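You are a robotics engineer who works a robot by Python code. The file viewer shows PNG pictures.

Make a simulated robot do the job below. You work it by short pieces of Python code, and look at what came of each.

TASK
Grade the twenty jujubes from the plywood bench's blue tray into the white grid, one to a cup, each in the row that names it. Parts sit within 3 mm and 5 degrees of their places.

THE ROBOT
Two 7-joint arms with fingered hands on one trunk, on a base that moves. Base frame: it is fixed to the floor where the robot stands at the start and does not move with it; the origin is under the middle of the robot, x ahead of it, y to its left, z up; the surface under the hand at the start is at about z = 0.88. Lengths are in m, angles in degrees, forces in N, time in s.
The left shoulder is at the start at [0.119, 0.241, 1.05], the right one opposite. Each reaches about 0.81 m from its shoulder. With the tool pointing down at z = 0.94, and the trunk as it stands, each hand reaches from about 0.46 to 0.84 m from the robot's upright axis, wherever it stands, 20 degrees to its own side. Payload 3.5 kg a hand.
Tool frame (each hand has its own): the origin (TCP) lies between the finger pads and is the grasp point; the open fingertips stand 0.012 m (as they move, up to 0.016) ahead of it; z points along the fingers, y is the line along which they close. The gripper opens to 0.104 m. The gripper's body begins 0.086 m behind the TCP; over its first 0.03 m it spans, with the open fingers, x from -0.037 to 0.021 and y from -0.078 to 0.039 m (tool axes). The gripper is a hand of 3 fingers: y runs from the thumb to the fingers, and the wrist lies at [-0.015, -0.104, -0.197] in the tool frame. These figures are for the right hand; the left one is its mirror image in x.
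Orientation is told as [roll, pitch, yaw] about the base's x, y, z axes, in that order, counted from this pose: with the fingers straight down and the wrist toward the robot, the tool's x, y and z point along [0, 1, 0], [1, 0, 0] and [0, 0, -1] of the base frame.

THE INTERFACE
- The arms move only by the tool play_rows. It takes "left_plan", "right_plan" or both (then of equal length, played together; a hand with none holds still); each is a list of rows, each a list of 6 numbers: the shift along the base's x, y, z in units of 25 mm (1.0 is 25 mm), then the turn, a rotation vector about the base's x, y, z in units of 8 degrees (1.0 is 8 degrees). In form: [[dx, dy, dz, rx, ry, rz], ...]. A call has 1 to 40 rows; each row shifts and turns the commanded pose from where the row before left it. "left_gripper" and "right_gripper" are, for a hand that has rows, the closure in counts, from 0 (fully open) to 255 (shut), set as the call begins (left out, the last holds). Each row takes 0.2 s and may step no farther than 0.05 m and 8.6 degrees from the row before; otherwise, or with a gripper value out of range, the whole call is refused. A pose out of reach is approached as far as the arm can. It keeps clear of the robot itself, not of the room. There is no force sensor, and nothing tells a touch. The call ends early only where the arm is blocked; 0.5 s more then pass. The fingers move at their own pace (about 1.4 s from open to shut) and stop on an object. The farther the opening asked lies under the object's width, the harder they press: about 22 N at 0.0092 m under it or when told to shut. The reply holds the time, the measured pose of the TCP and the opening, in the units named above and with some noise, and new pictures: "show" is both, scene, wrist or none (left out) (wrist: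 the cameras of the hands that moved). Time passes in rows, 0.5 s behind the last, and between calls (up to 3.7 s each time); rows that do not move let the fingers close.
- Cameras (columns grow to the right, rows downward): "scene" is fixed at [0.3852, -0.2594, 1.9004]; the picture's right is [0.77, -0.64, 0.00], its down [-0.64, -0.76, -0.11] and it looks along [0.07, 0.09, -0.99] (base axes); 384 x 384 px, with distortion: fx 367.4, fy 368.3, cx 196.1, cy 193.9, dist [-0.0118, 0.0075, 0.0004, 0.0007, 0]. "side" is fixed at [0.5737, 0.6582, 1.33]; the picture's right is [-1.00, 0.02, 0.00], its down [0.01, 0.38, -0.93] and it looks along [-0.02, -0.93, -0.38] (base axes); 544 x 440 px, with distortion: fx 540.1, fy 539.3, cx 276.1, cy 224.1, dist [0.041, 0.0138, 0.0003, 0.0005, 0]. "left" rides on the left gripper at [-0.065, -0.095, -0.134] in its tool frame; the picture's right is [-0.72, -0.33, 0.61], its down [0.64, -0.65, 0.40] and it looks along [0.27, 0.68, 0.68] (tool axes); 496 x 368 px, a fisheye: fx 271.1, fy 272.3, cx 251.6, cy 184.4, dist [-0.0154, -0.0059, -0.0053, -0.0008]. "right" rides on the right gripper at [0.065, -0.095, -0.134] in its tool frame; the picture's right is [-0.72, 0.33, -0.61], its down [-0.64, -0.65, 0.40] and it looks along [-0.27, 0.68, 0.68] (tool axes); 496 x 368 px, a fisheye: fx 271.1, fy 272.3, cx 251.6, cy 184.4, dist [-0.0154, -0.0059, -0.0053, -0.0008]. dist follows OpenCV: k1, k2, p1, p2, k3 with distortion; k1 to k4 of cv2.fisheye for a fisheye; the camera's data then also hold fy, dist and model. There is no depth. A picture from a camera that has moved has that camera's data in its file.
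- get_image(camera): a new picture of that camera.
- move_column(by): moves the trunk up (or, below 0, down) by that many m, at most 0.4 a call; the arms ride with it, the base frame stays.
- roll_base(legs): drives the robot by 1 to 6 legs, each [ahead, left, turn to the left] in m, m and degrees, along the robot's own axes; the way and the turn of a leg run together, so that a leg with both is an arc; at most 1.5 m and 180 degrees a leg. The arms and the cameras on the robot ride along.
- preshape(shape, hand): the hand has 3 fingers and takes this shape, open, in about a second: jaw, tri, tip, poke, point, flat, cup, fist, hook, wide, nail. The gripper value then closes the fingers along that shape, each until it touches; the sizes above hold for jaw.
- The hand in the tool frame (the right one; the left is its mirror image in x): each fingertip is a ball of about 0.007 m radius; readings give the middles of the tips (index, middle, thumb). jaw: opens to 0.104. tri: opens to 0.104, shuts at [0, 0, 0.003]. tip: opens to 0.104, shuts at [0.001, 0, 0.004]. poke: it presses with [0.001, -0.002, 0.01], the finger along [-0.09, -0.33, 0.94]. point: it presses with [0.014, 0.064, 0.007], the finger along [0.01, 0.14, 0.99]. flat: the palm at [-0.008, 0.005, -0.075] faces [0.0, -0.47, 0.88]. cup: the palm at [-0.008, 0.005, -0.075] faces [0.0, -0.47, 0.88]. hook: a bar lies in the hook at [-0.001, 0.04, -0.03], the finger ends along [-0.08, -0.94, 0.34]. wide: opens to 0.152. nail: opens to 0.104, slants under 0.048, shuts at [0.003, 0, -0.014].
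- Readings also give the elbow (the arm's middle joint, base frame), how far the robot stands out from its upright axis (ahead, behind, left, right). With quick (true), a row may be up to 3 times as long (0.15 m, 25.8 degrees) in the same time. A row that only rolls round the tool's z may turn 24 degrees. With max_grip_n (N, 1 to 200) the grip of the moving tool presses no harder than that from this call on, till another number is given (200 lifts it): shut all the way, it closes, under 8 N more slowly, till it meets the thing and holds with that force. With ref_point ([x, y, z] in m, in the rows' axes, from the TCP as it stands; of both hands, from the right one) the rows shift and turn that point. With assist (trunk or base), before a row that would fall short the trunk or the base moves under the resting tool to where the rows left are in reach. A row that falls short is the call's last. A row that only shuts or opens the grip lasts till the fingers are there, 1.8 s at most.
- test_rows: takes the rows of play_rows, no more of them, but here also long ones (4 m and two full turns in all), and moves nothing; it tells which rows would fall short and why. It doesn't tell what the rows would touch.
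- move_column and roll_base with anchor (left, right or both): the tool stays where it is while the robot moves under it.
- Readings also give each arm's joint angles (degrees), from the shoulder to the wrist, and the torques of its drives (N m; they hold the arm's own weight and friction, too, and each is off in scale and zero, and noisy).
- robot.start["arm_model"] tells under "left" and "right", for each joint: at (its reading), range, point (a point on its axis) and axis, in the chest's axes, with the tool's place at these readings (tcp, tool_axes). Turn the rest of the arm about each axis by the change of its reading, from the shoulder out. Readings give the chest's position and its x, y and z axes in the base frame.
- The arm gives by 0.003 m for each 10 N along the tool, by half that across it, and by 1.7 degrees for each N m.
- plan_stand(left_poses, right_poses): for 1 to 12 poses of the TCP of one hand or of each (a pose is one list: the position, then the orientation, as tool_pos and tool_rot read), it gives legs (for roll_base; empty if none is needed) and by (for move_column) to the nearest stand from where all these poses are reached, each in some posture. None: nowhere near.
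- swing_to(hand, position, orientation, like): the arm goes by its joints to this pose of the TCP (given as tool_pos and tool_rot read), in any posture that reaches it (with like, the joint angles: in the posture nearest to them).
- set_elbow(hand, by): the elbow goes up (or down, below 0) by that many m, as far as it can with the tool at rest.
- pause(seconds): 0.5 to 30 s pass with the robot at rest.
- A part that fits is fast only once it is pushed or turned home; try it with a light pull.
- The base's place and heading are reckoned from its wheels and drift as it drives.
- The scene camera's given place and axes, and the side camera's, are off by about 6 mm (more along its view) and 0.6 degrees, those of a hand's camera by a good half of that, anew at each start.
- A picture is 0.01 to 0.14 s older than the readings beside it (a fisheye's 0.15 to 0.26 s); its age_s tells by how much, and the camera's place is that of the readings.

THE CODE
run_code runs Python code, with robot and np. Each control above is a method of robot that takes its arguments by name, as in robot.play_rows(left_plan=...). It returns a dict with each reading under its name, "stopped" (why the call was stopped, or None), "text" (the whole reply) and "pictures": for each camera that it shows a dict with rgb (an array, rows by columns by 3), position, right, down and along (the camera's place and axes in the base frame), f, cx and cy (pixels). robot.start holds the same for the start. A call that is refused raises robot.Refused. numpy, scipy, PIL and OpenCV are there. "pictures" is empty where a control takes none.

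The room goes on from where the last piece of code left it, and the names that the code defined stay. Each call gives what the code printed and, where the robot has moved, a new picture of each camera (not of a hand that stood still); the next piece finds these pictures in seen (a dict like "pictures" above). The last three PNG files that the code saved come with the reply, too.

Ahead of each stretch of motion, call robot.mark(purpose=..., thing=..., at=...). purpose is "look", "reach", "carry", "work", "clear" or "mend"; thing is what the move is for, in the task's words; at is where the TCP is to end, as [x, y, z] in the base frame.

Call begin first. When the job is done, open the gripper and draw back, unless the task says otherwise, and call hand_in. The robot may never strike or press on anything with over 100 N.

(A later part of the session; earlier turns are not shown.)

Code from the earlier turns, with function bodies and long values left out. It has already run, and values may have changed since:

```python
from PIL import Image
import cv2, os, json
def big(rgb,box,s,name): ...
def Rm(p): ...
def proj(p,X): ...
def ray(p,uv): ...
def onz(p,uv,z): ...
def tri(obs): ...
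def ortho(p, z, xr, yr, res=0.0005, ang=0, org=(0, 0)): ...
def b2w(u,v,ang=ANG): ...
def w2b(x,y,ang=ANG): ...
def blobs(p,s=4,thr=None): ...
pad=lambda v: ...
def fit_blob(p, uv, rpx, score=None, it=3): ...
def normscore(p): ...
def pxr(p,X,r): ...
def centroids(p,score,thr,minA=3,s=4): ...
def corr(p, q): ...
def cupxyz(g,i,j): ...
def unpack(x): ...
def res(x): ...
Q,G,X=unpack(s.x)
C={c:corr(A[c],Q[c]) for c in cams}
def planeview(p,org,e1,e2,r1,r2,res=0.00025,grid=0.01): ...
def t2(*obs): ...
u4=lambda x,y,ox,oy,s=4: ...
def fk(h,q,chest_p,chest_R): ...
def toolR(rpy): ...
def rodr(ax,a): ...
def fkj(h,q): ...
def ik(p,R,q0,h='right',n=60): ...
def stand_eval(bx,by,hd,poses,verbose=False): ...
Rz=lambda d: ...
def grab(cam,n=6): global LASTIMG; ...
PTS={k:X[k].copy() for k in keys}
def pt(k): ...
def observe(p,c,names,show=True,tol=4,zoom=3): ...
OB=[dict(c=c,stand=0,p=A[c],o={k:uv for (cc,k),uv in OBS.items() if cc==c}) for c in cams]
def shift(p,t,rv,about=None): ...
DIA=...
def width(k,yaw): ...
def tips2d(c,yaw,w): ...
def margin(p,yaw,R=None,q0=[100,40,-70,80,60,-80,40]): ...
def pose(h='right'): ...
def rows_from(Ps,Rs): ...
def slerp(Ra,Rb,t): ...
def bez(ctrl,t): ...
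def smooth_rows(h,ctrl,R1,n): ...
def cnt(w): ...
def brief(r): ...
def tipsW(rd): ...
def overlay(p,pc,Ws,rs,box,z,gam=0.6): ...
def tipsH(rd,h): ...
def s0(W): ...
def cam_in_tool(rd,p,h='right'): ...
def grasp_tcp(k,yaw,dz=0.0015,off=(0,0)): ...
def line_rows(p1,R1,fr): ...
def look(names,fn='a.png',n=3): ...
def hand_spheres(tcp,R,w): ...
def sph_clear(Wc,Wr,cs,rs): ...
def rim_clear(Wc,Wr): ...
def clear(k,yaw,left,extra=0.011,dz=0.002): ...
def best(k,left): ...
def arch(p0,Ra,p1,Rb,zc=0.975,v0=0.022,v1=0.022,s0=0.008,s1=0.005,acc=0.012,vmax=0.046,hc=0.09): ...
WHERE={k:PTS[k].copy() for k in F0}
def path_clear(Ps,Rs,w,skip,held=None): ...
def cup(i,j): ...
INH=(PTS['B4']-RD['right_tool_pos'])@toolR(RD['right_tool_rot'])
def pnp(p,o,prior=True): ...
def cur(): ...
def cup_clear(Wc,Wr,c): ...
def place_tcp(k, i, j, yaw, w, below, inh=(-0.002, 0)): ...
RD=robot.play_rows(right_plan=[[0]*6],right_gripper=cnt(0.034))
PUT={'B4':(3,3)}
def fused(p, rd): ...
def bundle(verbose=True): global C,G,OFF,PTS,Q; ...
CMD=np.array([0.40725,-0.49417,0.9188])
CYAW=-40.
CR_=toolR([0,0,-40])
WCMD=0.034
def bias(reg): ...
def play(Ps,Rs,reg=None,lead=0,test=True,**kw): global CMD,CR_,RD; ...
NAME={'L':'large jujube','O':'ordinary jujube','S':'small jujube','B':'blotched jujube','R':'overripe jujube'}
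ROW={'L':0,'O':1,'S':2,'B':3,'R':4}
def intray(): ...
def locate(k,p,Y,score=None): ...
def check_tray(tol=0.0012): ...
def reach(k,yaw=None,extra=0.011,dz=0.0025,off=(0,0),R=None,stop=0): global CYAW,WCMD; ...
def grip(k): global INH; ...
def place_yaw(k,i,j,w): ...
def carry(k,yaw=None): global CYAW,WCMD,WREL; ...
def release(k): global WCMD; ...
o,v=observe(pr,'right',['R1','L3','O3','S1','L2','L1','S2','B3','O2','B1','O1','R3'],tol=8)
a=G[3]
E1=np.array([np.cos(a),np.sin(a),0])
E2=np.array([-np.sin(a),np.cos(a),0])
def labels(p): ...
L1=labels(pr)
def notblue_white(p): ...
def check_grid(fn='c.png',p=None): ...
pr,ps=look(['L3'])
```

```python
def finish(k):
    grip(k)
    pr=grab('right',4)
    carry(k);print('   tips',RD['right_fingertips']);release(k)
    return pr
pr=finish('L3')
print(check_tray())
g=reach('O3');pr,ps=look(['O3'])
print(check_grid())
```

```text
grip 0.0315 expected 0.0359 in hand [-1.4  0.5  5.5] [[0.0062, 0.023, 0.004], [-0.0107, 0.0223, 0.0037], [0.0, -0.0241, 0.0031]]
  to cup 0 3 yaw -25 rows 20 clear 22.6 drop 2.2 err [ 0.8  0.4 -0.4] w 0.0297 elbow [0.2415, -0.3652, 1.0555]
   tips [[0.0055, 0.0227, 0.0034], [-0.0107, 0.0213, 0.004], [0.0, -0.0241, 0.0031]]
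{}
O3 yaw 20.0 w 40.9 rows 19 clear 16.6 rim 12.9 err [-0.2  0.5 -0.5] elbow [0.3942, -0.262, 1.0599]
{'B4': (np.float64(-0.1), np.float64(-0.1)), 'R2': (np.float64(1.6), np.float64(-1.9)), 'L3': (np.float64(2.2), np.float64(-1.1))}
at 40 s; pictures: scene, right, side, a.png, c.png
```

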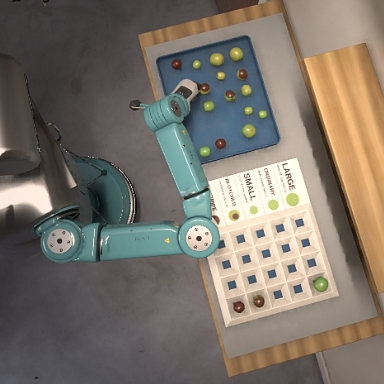

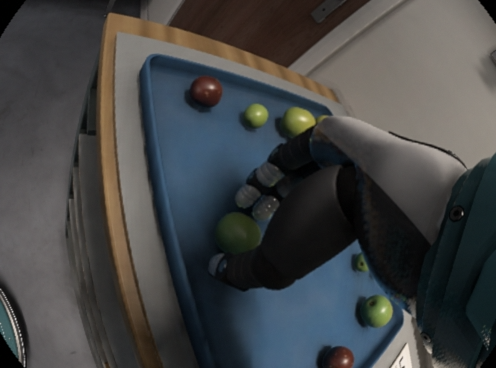

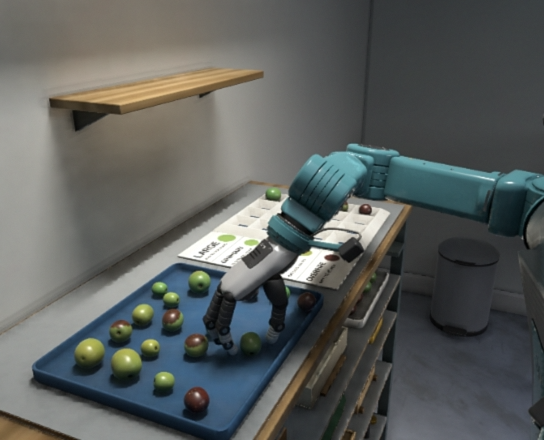

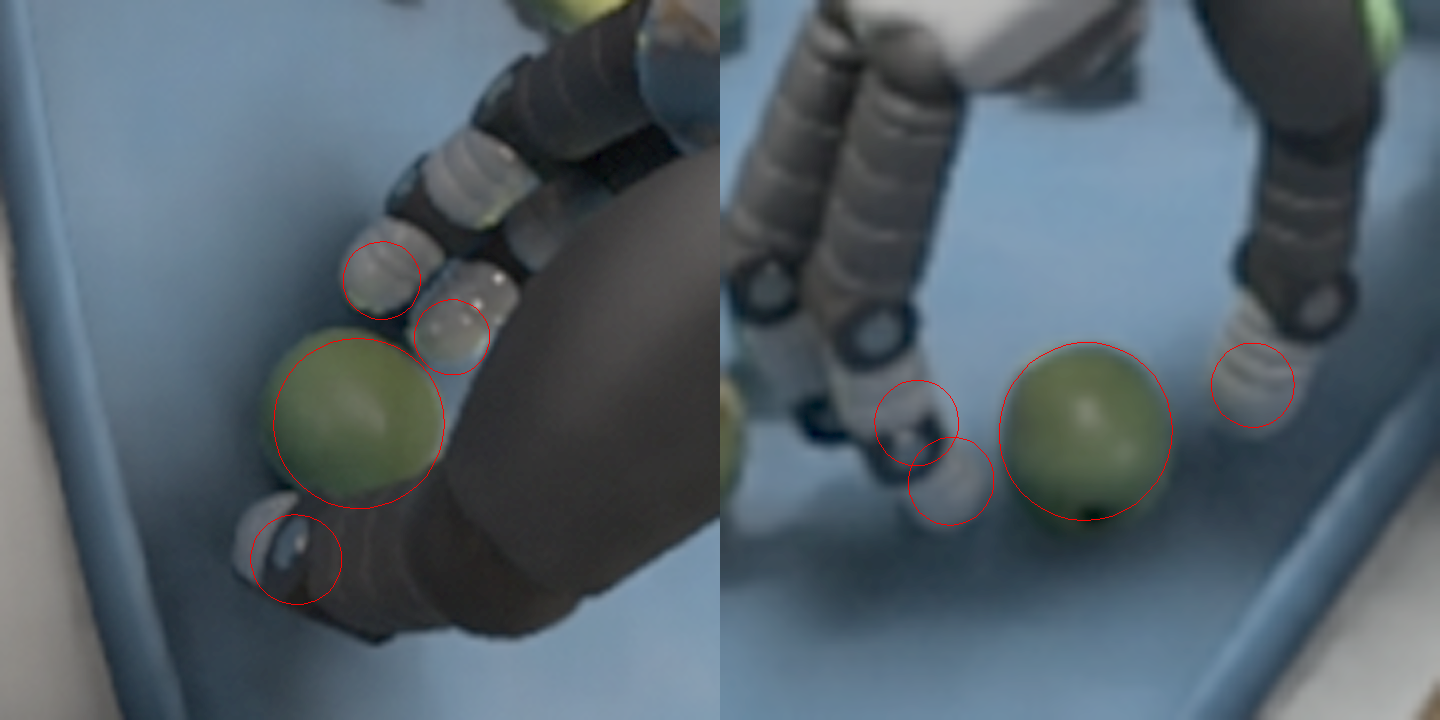

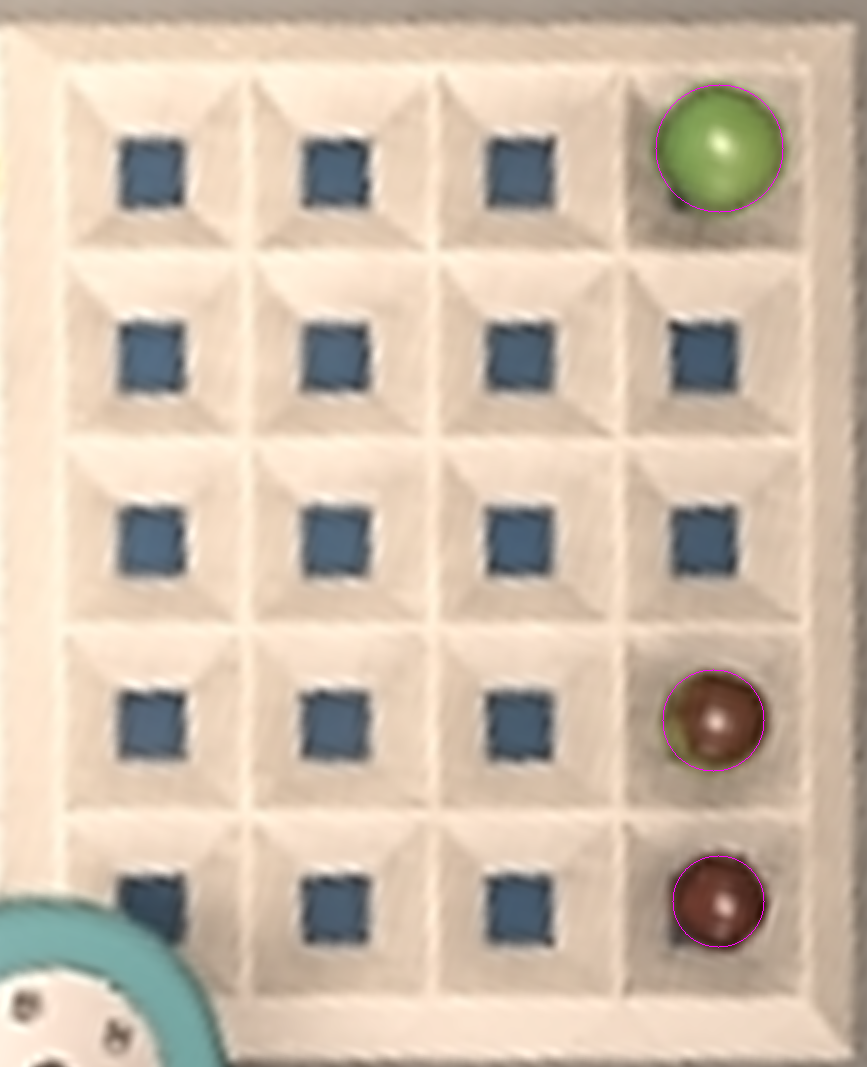

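```python
AIM=-0.0010*E1+0.0008*E2
def carry(k,yaw=None):
    global WCMD,CYAW,WREL
    i=ROW[k[0]];j=max(jj for jj in range(4) if (i,jj) not in PUT.values())
    WREL=max(RD['right_grip_width'],width(k,CYAW))+0.005
    if yaw is None: _,yaw,cl,mg=place_yaw(k,i,j,WREL)
    tg,drop=place_tcp(k,i,j,yaw,WREL,float(np.clip(INH[2],.004,.009)),inh=(-0.002,0));tg=tg+AIM
    Ps,Rs=arch(CMD,CR_,tg-bias('grid'),toolR([0,0,yaw]))
    cl=path_clear(Ps,Rs,WREL,[k],k)
    print('  to cup',i,j,'yaw',yaw,'rows',len(Ps)-1,'clear %.1f drop %.1f'%(cl*1e3,drop*1e3),end=' ')
    assert cl>0.002
    robot.mark(purpose='carry',thing=NAME[k[0]],at=tg.round(4).tolist())
    play(Ps,Rs,'grid');CYAW=yaw
    print('err',((cur()-tg)*1e3).round(1),'w',RD['right_grip_width'],'elbow',RD['right_elbow'])
    assert RD['right_grip_width']>DIA[k]/1e3-0.009
    PUT[k]=(i,j);WHERE[k]=cup(i,j)+[0,0,DIA[k]/2e3]
def nxt(k,**kw):
    m=check_tray();print('moved:',m)
    assert k not in m
    g=reach(k,**kw);return look([k])
def cg(): print({k:(float(a),float(b)) for k,(a,b) in check_grid().items()})
finish('O3');nxt('O2');finish('O2');nxt('B1');cg()
```

```text
grip 0.0237 expected 0.0281 in hand [-2.8 -0.3  5.7] [[0.0059, 0.0178, 0.004], [-0.0111, 0.0199, 0.0036], [-0.0002, -0.0211, 0.0039]]
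  to cup 1 3 yaw -25 rows 19 clear 8.7 drop 3.5 err [ 0.7 -0.8 -0.9] w 0.0231 elbow [0.1675, -0.3793, 1.0537]
   tips [[0.0066, 0.0159, 0.0047], [-0.0108, 0.0179, 0.0036], [-0.0001, -0.0202, 0.0029]]
moved: {}
O2 yaw -15.0 w 42.0 rows 17 clear 16.7 rim 59.5 err [0.5 1.5 0.9] elbow [0.4121, -0.2343, 1.0634]
  grip 0.0207 expected 0.0310 in hand [-3.7  0.1  7.4] [[0.0062, 0.0164, 0.0051], [-0.011, 0.0182, 0.0045], [-0.0001, -0.0209, 0.0025]]
Traceback (most recent call last):
  File "code33", line 23, in <module>
    finish('O3');nxt('O2');finish('O2');nxt('B1');cg()
                           ~~~~~~^^^^^^
  File "code32", line 3, in finish
    grip(k)
    ~~~~^^^
  File "code28", line 50, in grip
    assert abs(RD['right_grip_width']-width(k,CYAW))<0.0065
           ^^^^^^^^^^^^^^^^^^^^^^^^^^^^^^^^^^^^^^^^^^^^^^^^
AssertionError
at 53 s; pictures: scene, right, side, a.png
```

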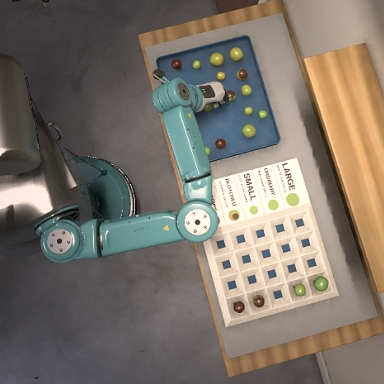

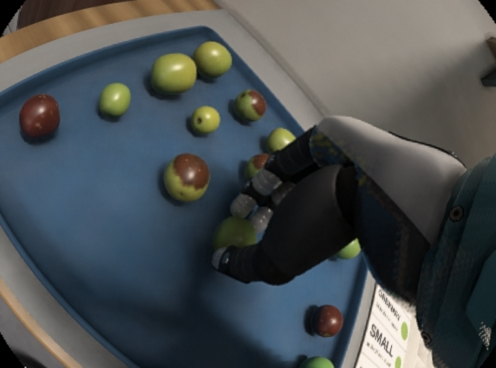

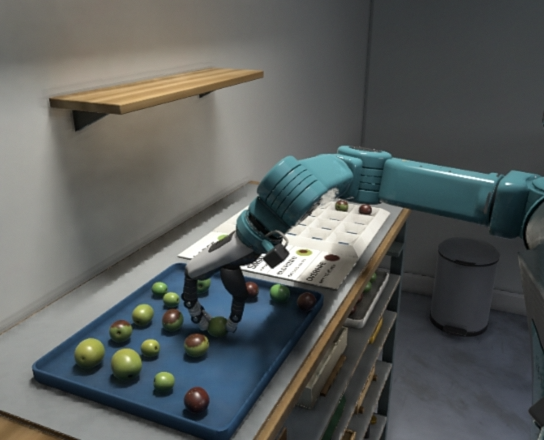

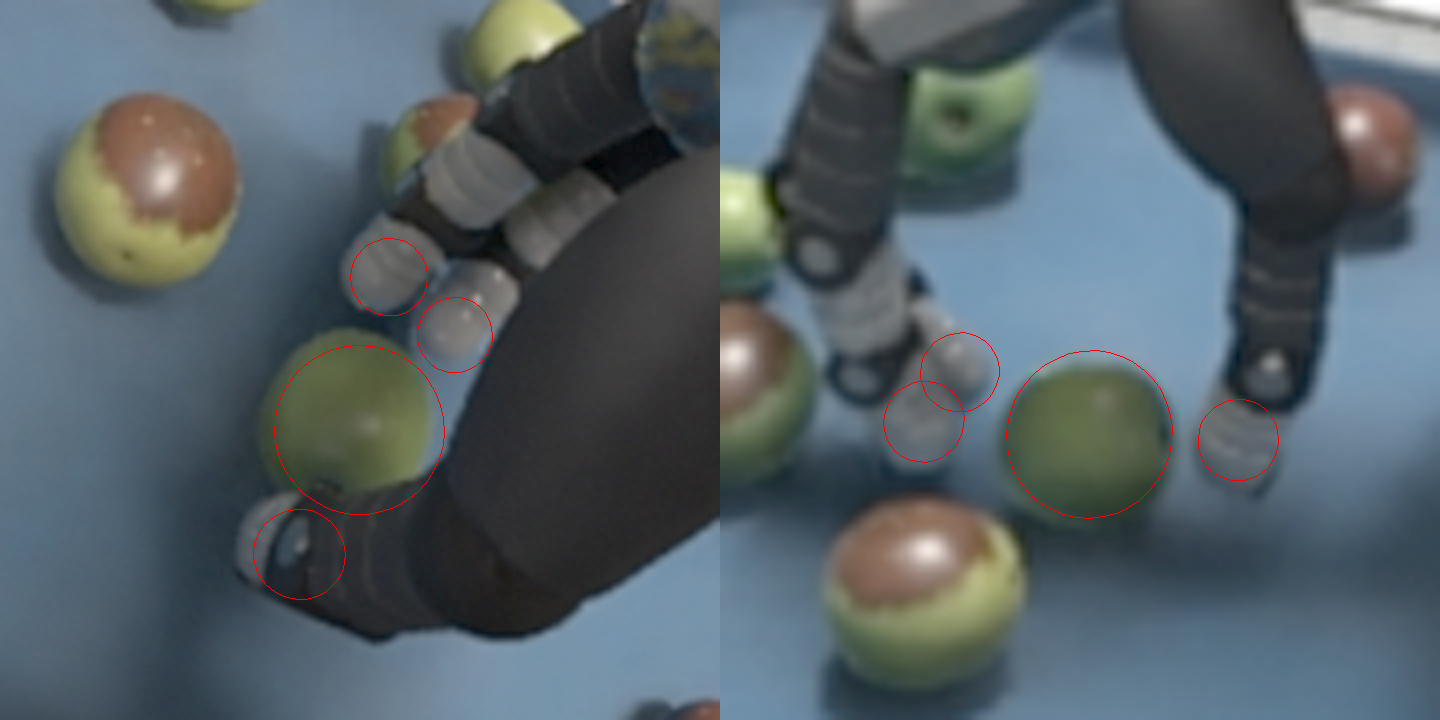

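```python
pr,ps=look(['O2'],n=8)
Image.fromarray(overlay(ps,C['side'],[],[],np.array([180,290,260,360]),14,gam=.5)).save('b.png')
o,v=observe(pr,'right',['R1','S1','L2','L1','S2','B3','B1','R3'],tol=8)
print(len(o),np.mean([proj(corr(fused(pr,RD),Q['right']),pt(k))[0]-uv for k,uv in o.items()],0))
print((pnp(fused(pr,RD),o)[1][:3]*1e3).round(1));brief(RD);print(cur(),PTS['O2'])
```

```text
7 [1.59516682 0.78175345]
[-0.  -1.5  0.3]
t 53.3 stop None pos [0.6433, -0.0008, 0.9185] rot [-0.2, 0.3, -14.9] w 0.0207 elbow [0.4121, -0.2343, 1.0634] q [107.9, 25.9, -79.8, 103.6, 57.6, -94.3, 78.4]
[ 6.44246895e-01 -6.06630021e-04  9.17916063e-01] [ 0.64334515 -0.00418767  0.91052173]
at 53 s; pictures: a.png, b.png
```

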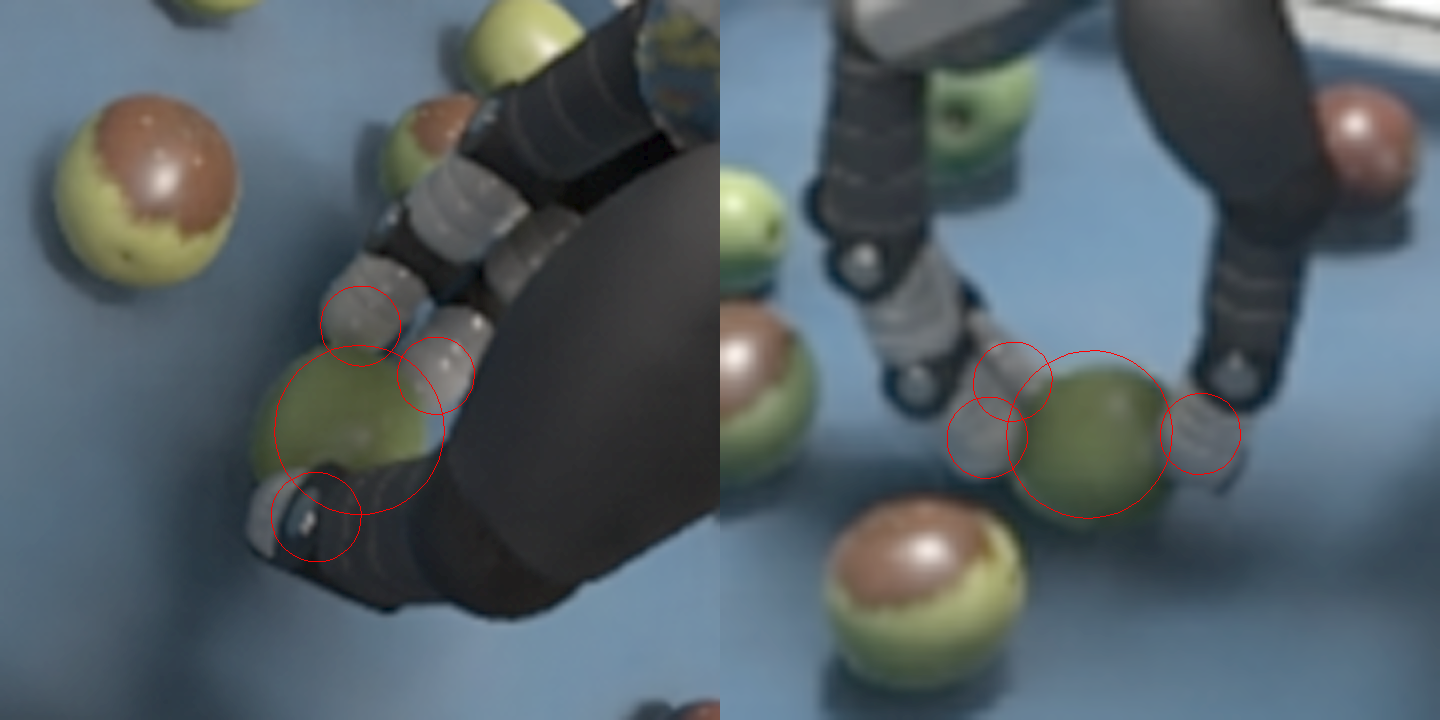

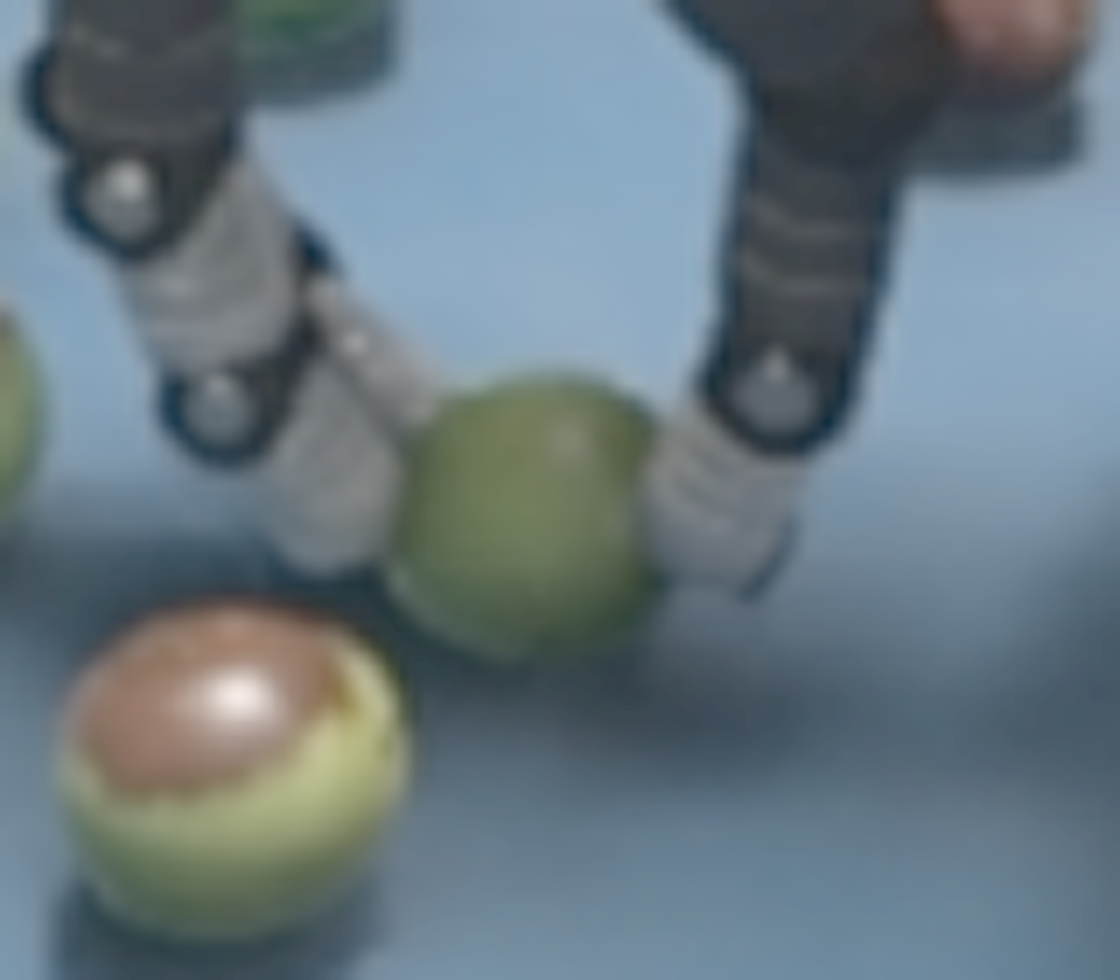

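```python
carry('O2');print(RD['right_fingertips']);release('O2')
def grip(k):
    global INH
    play([CMD],[CR_],'tray',lead=1,right_gripper=255,max_grip_n=5)
    INH=(PTS[k]-cur())@CR_;T=np.array(RD['right_fingertips']);span=T[:2,1].mean()-T[2,1]
    print('  grip',RD['right_grip_width'],'span-12: %.4f'%(span-.012),'dia',DIA[k],'in hand',(INH*1e3).round(1),RD['right_fingertips'])
    assert -0.0075<RD['right_grip_width']-DIA[k]/1e3<0.005
def nxt(k,dz=0.0013,**kw):
    m=check_tray();print('moved:',m)
    assert k not in m
    g=reach(k,dz=dz,**kw);return look([k])
nxt('B1');cg()
```

```text
to cup 1 2 yaw -25 rows 17 clear 19.6 drop 2.7 err [ 2.1 -0.5  0.5] w 0.0202 elbow [0.1687, -0.3823, 1.0524]
[[0.0058, 0.0159, 0.0037], [-0.0109, 0.0158, 0.0037], [-0.0001, -0.0209, 0.0025]]
moved: {}
B1 yaw 0.0 w 39.5 rows 17 clear 20.4 rim 14.4 err [ 1.1  1.2 -1.7] elbow [0.4463, -0.1547, 1.0537]
{'B4': (-0.1, -0.1), 'R2': (1.6, -1.9), 'L3': (3.0, 0.2), 'O3': (1.0, -1.3), 'O2': (-0.1, 0.9)}
at 63 s; pictures: scene, right, side, a.png, c.png
```

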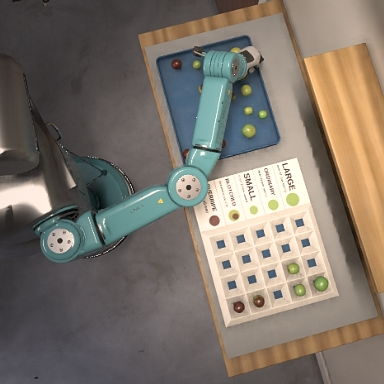

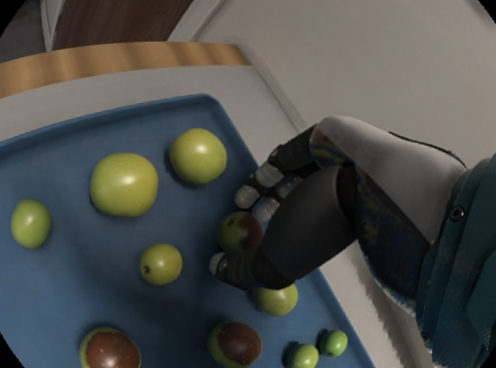

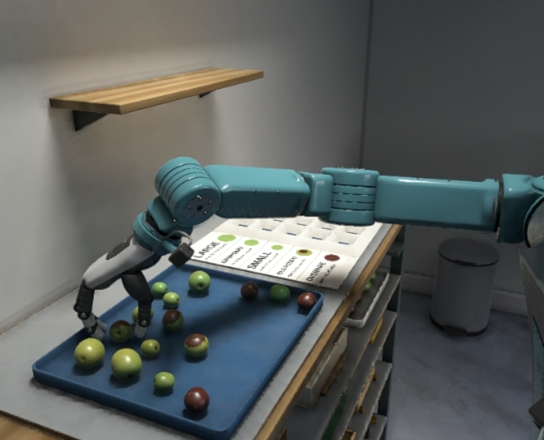

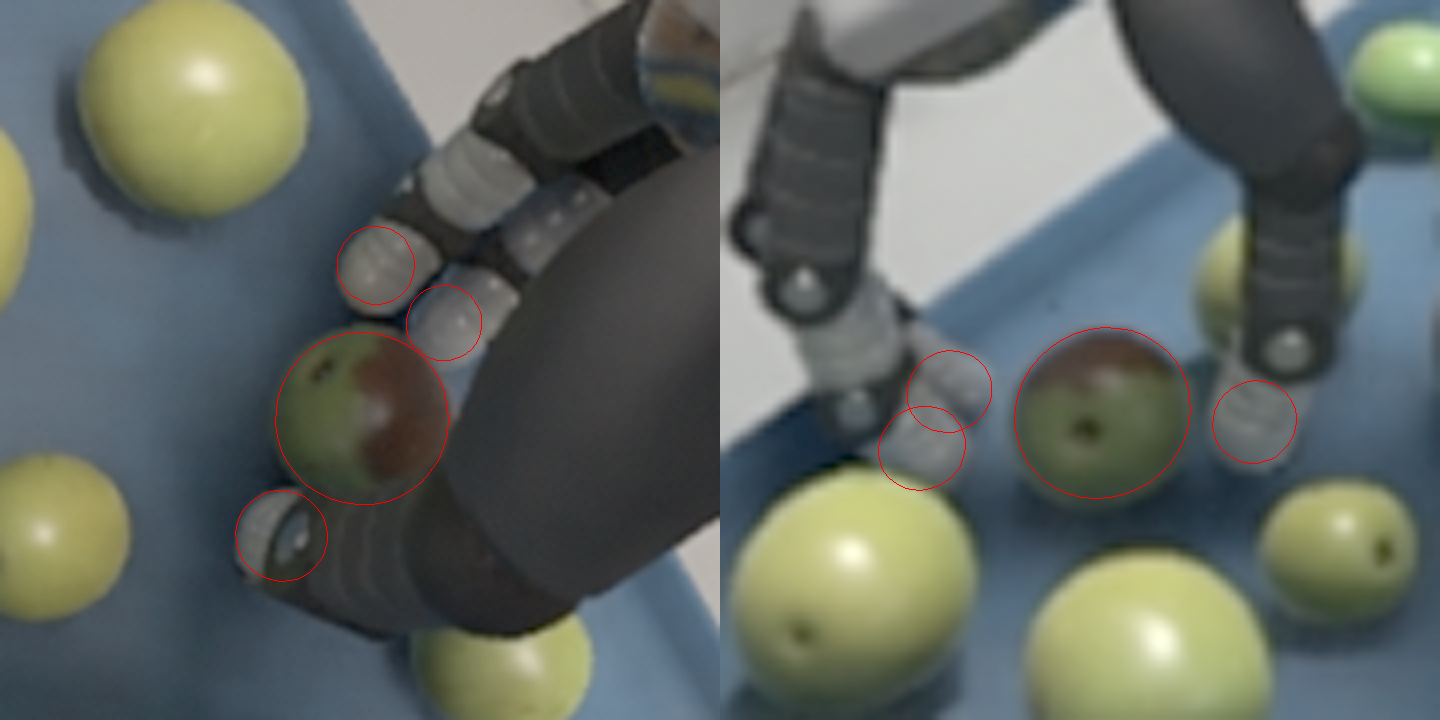

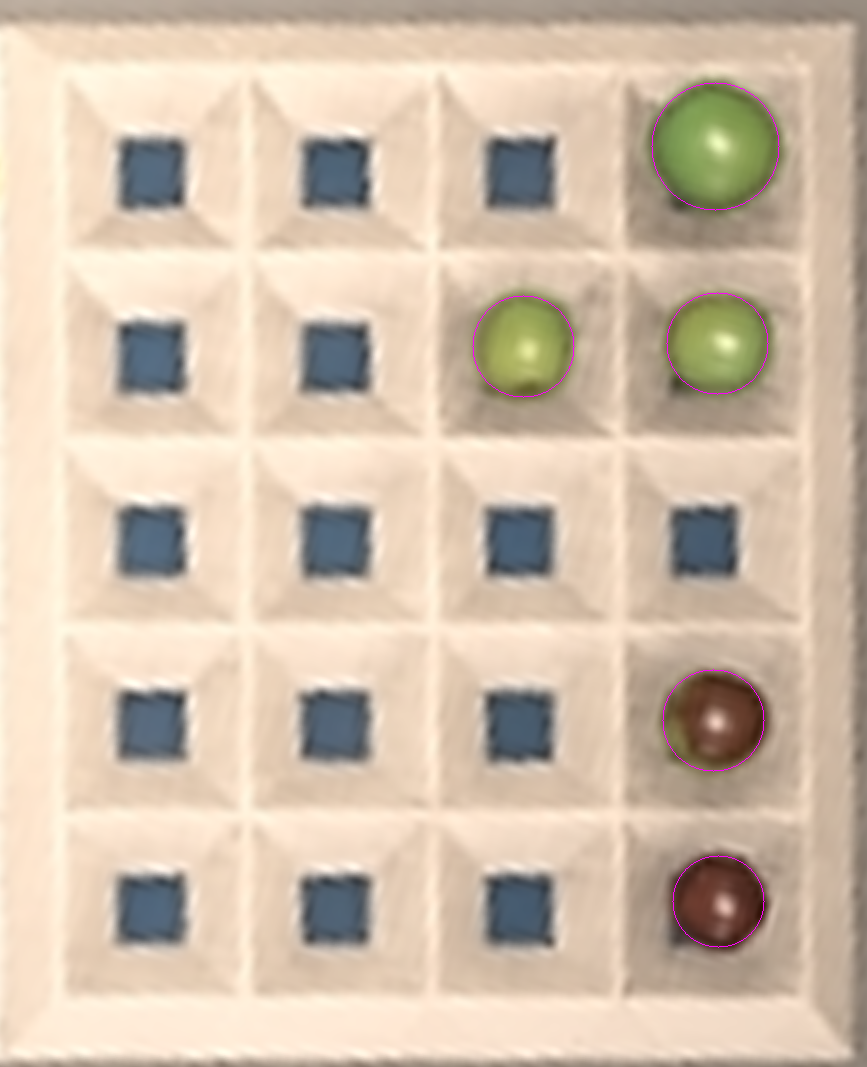

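```python
finish('B1');nxt('S2');cg()
```

```text
grip 0.0258 span-12: 0.0276 dia 28 in hand [-3.2 -1.2  3.6] [[0.0051, 0.0167, 0.0039], [-0.0107, 0.019, 0.0036], [0.0003, -0.0217, 0.0037]]
  to cup 3 2 yaw -25 rows 18 clear 18.8 drop 5.0 err [0.7 1.7 1.3] w 0.023 elbow [0.055, -0.3668, 1.0665]
   tips [[0.0062, 0.0164, 0.0039], [-0.0107, 0.019, 0.0036], [0.0003, -0.0217, 0.0037]]
moved: {}
S2 yaw -35.0 w 33.0 rows 18 clear 18.2 rim 70.1 err [ 1.4 -0.5  0.3] elbow [0.4509, -0.1162, 1.0658]
{'B4': (-0.2, -0.2), 'R2': (4.7, -1.6), 'L3': (1.7, 0.9), 'O3': (0.9, -1.3), 'O2': (-0.2, 1.0), 'B1': (-2.0, -1.3)}
at 74 s; pictures: scene, right, side, a.png, c.png
```

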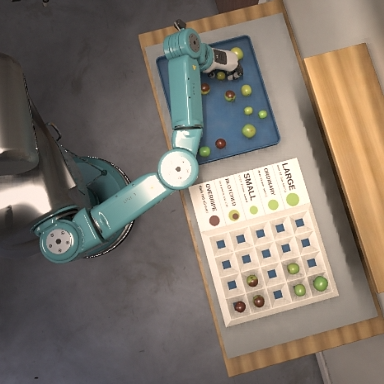

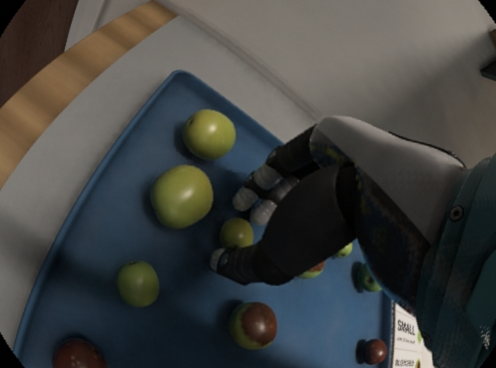

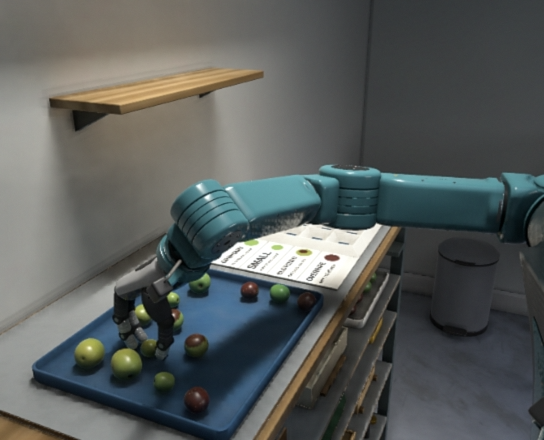

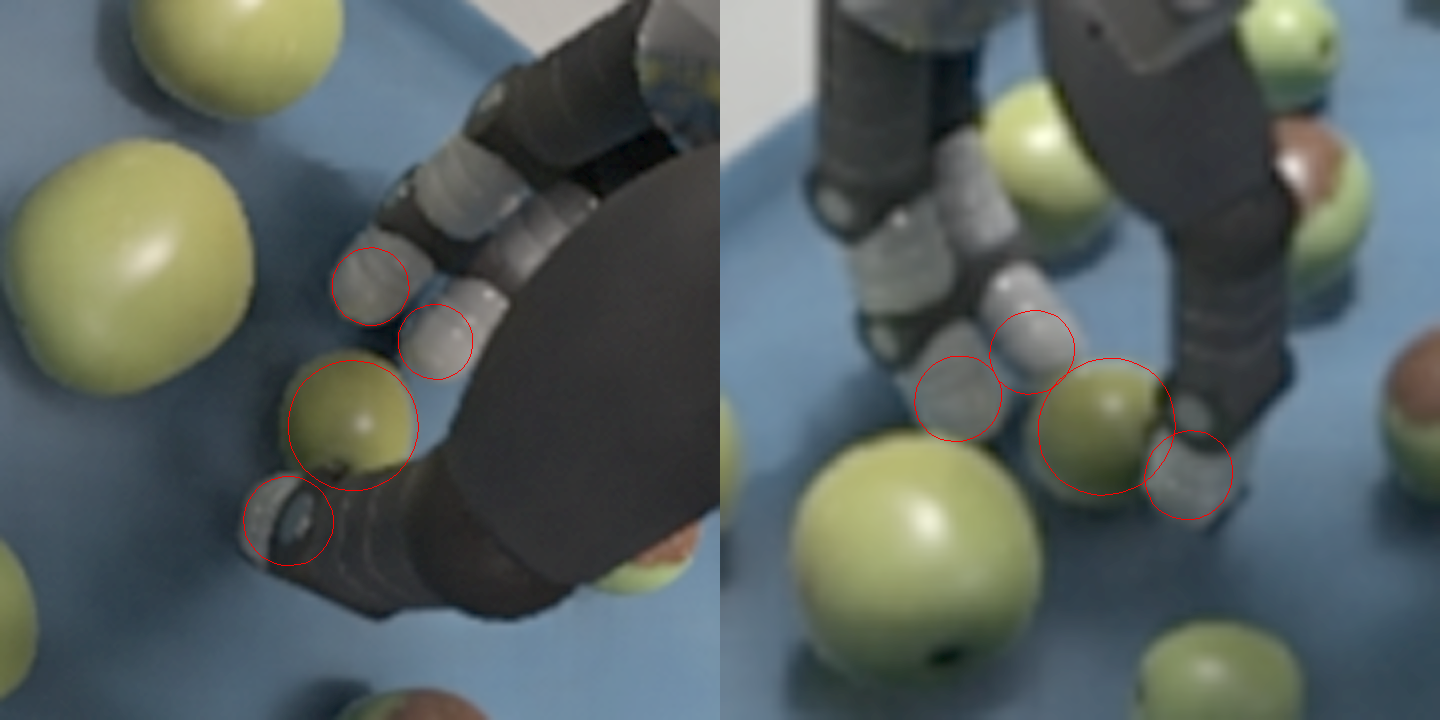

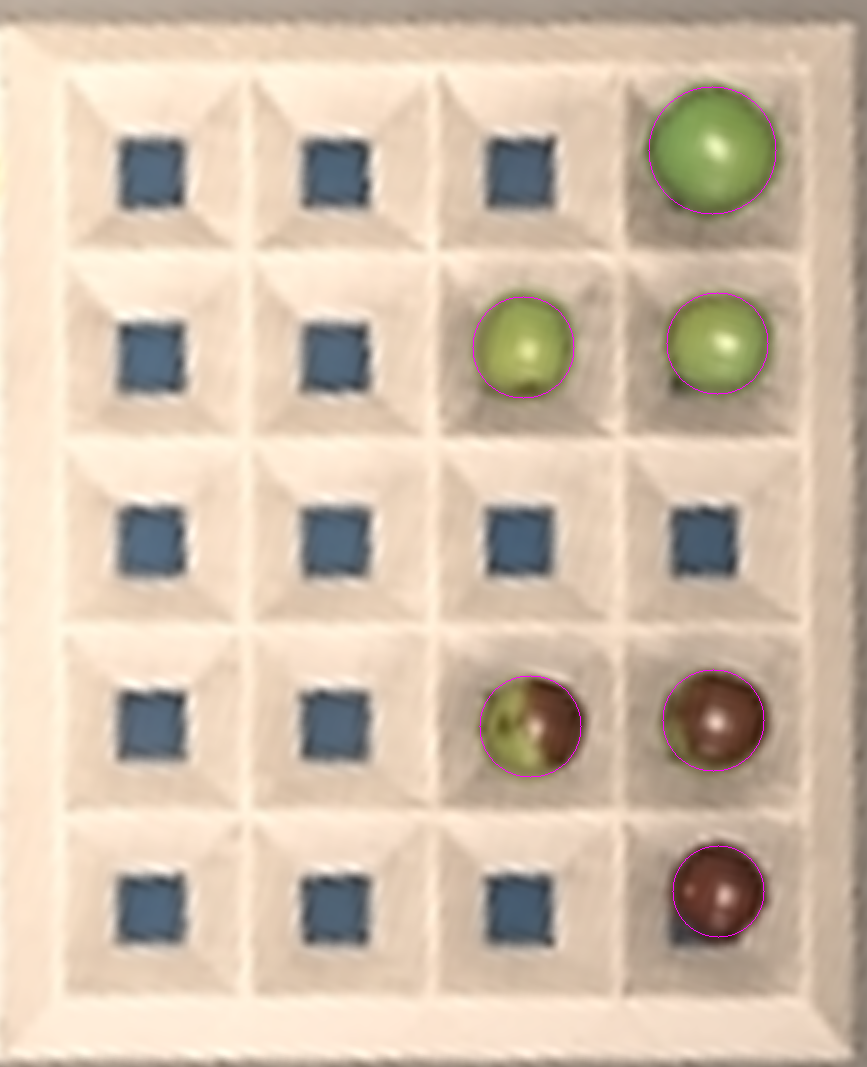

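```python
def nxt(k,dz=0.002,**kw):
    m=check_tray();print('moved:',m)
    assert k not in m
    g=reach(k,dz=dz,**kw);return look([k])
grip('S2');pr,ps=look(['S2'],'b.png');carry('S2');release('S2');nxt('B3');cg()
```

```text
grip 0.0162 span-12: 0.0204 dia 21.3 in hand [-2.1 -1.5  5.5] [[0.0062, 0.0143, 0.0037], [-0.0101, 0.0146, 0.0042], [0.0003, -0.018, 0.0029]]
  to cup 2 3 yaw -40 rows 19 clear 11.0 drop 6.0 err [ 1.9 -0.8 -0.4] w 0.0161 elbow [0.1077, -0.3772, 1.0599]
moved: {}
B3 yaw 0.0 w 42.1 rows 18 clear 21.8 rim 63.8 err [ 1.  -0.6  0.7] elbow [0.4283, -0.2047, 1.0451]
{'B4': (-0.2, -0.1), 'R2': (4.8, -1.7), 'L3': (1.8, 0.8), 'O3': (1.0, -1.3), 'O2': (-0.2, 1.0), 'B1': (-2.0, -1.4), 'S2': (0.8, 0.5)}
at 86 s; pictures: scene, right, side, b.png, a.png, c.png
```

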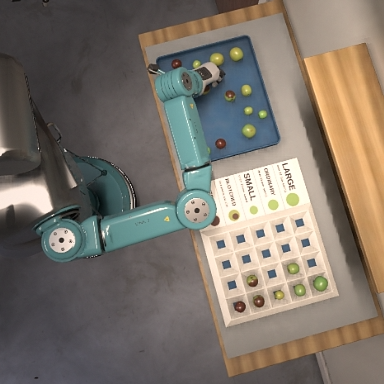

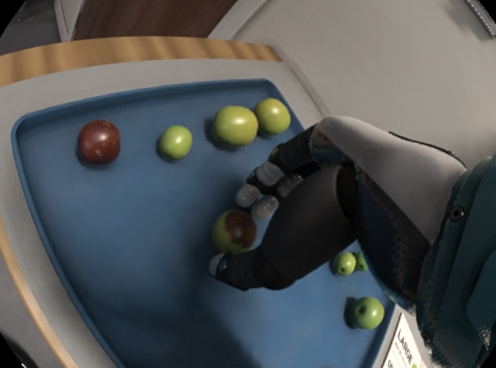

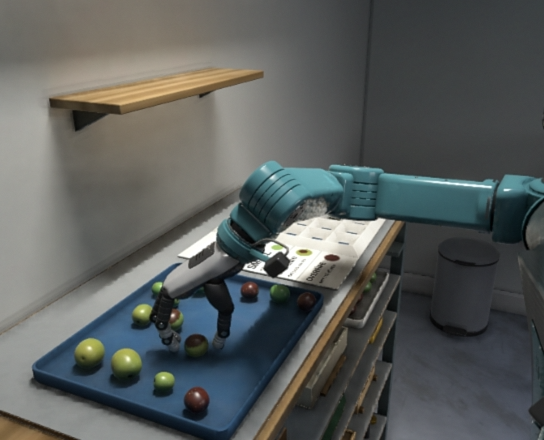

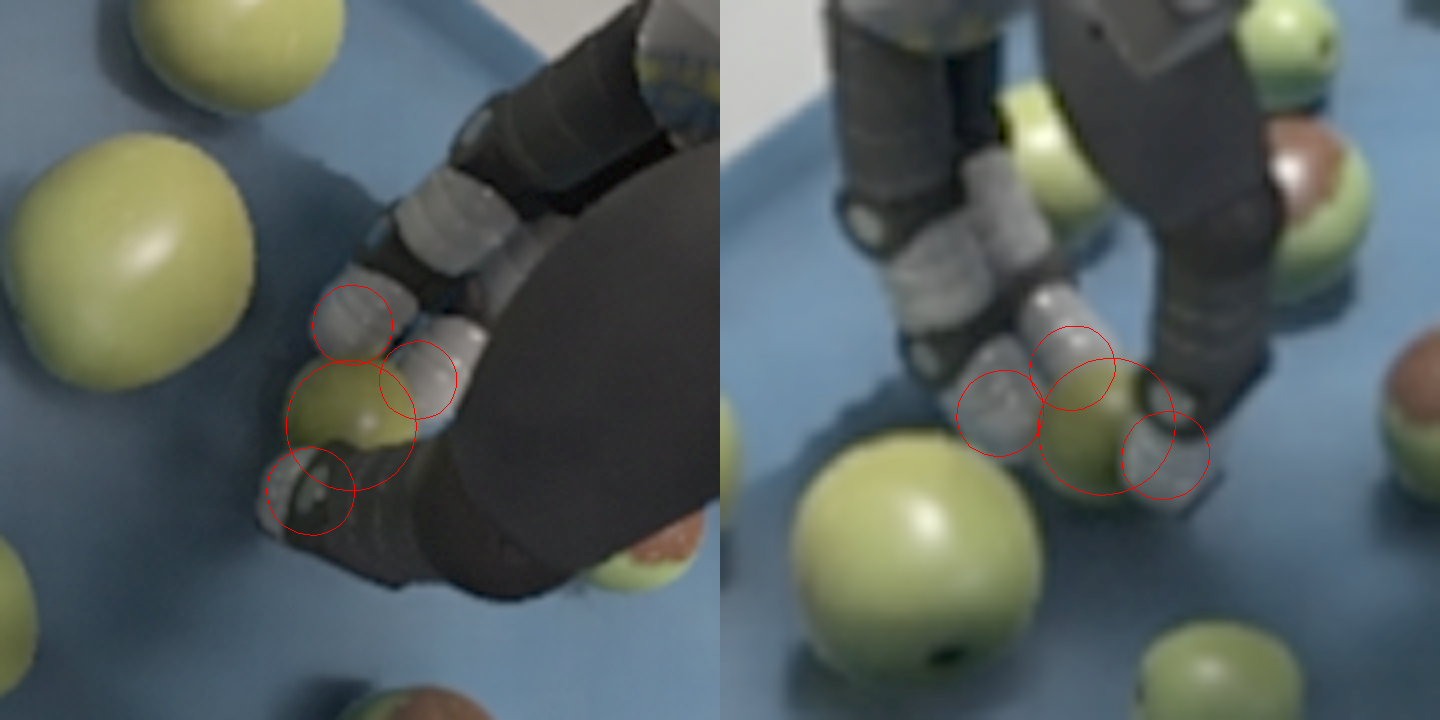

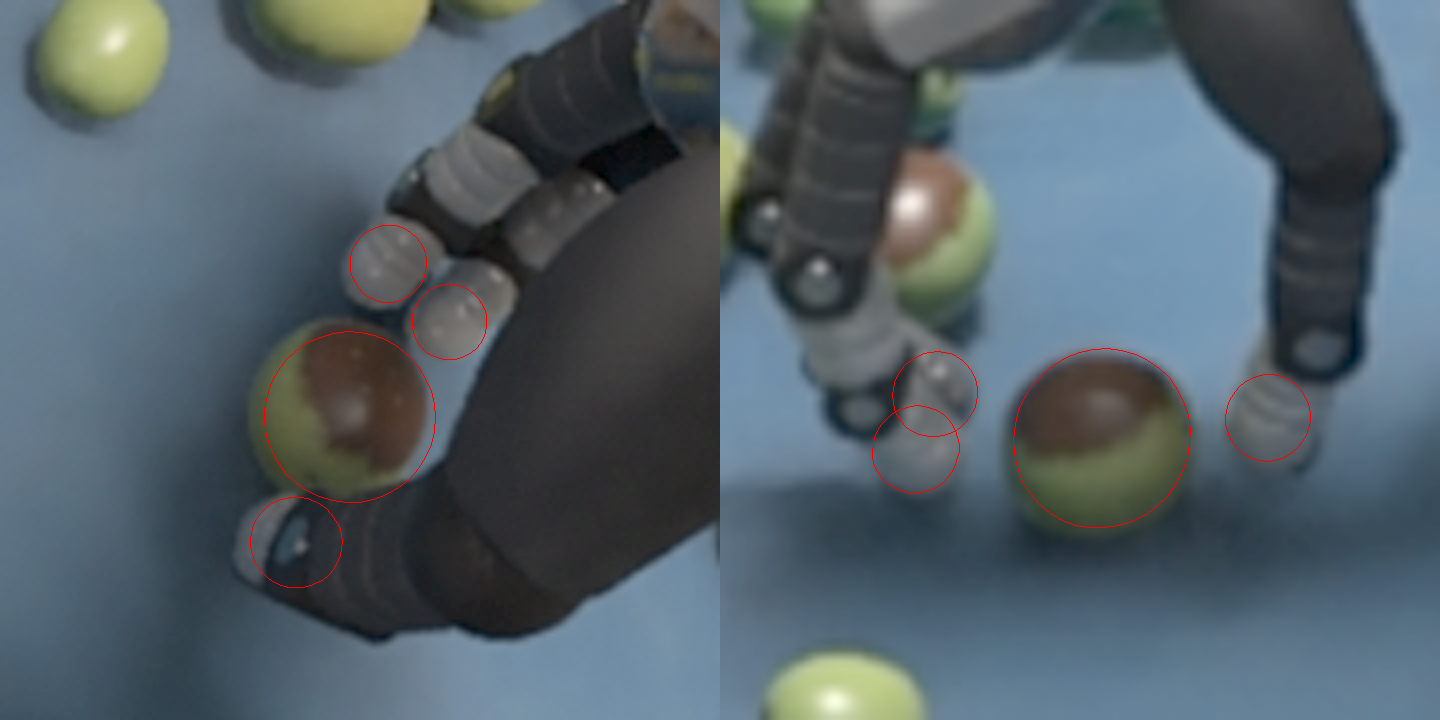

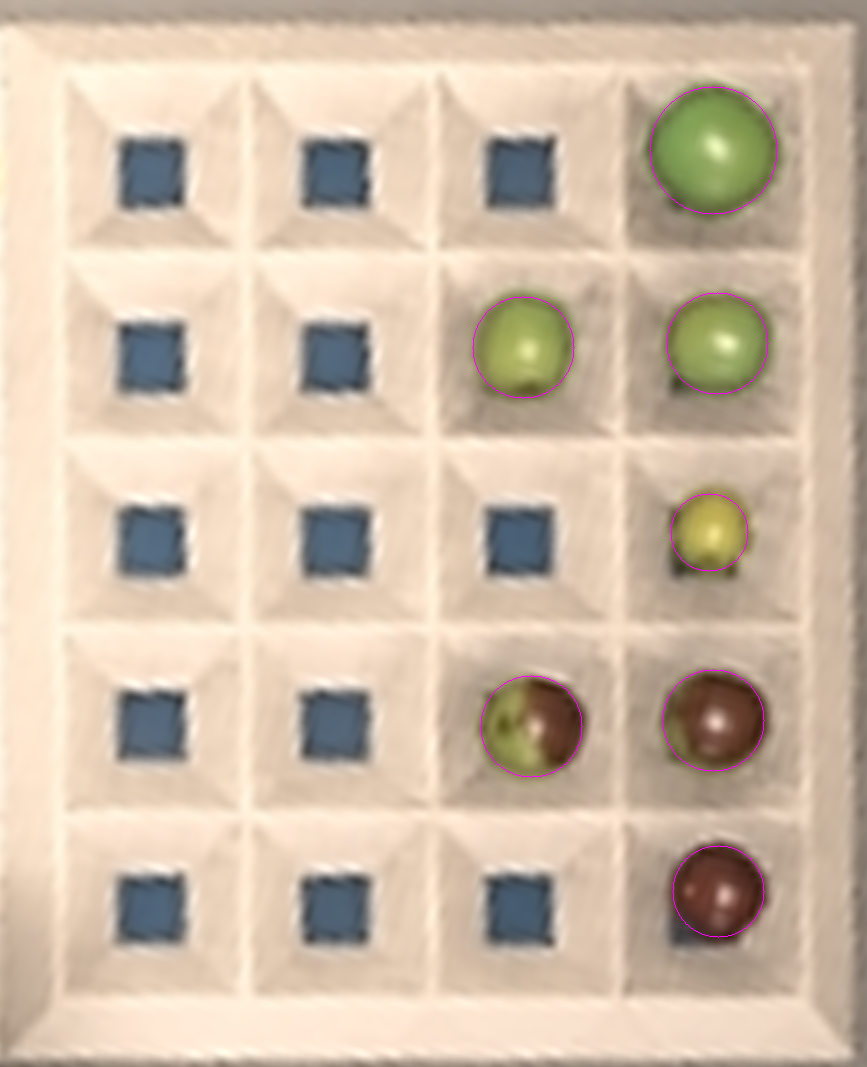

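```python
finish('B3');nxt('L2');os.replace('a.png','b.png');finish('L2');nxt('L1');cg()
```

```text
grip 0.0275 span-12: 0.0272 dia 28 in hand [-1.  -1.   6.5] [[0.0058, 0.0209, 0.0041], [-0.011, 0.02, 0.0041], [0.0003, -0.0187, 0.002]]
  to cup 3 1 yaw -15 rows 16 clear 28.1 drop 4.2 err [-0.8 -1.5  1.2] w 0.0276 elbow [0.0694, -0.3659, 1.0662]
   tips [[0.0058, 0.0209, 0.0041], [-0.0109, 0.02, 0.0033], [-0.0007, -0.0203, 0.0025]]
moved: {}
L2 yaw 40.0 w 46.0 rows 17 clear 16.8 rim 12.7 err [-0.7 -0.5 -0.4] elbow [0.4495, -0.1395, 1.0475]
  grip 0.0323 span-12: 0.0342 dia 35 in hand [-1.9  1.   5.5] [[0.0058, 0.022, 0.0044], [-0.0114, 0.0234, 0.0036], [0.0006, -0.0235, 0.0032]]
  to cup 0 2 yaw 0 rows 19 clear 8.3 drop 2.2 err [-1.5  1.7  0.7] w 0.0316 elbow [0.2611, -0.3622, 1.0472]
   tips [[0.0058, 0.022, 0.0044], [-0.0109, 0.0226, 0.0041], [0.0006, -0.0235, 0.0032]]
moved: {}
L1 yaw 10.0 w 46.1 rows 19 clear 17.0 rim 13.4 err [-1.5  0.  -1.5] elbow [0.4549, -0.095, 1.0714]
{'B4': (-0.2, -0.1), 'R2': (4.8, -1.6), 'L3': (1.7, 0.8), 'O3': (1.0, -1.2), 'O2': (-0.1, 1.0), 'B1': (-2.0, -1.3), 'S2': (0.8, 0.4), 'B3': (-0.3, 0.7), 'L2': (-1.0, 1.0)}
at 108 s; pictures: scene, right, side, b.png, a.png, c.png
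```

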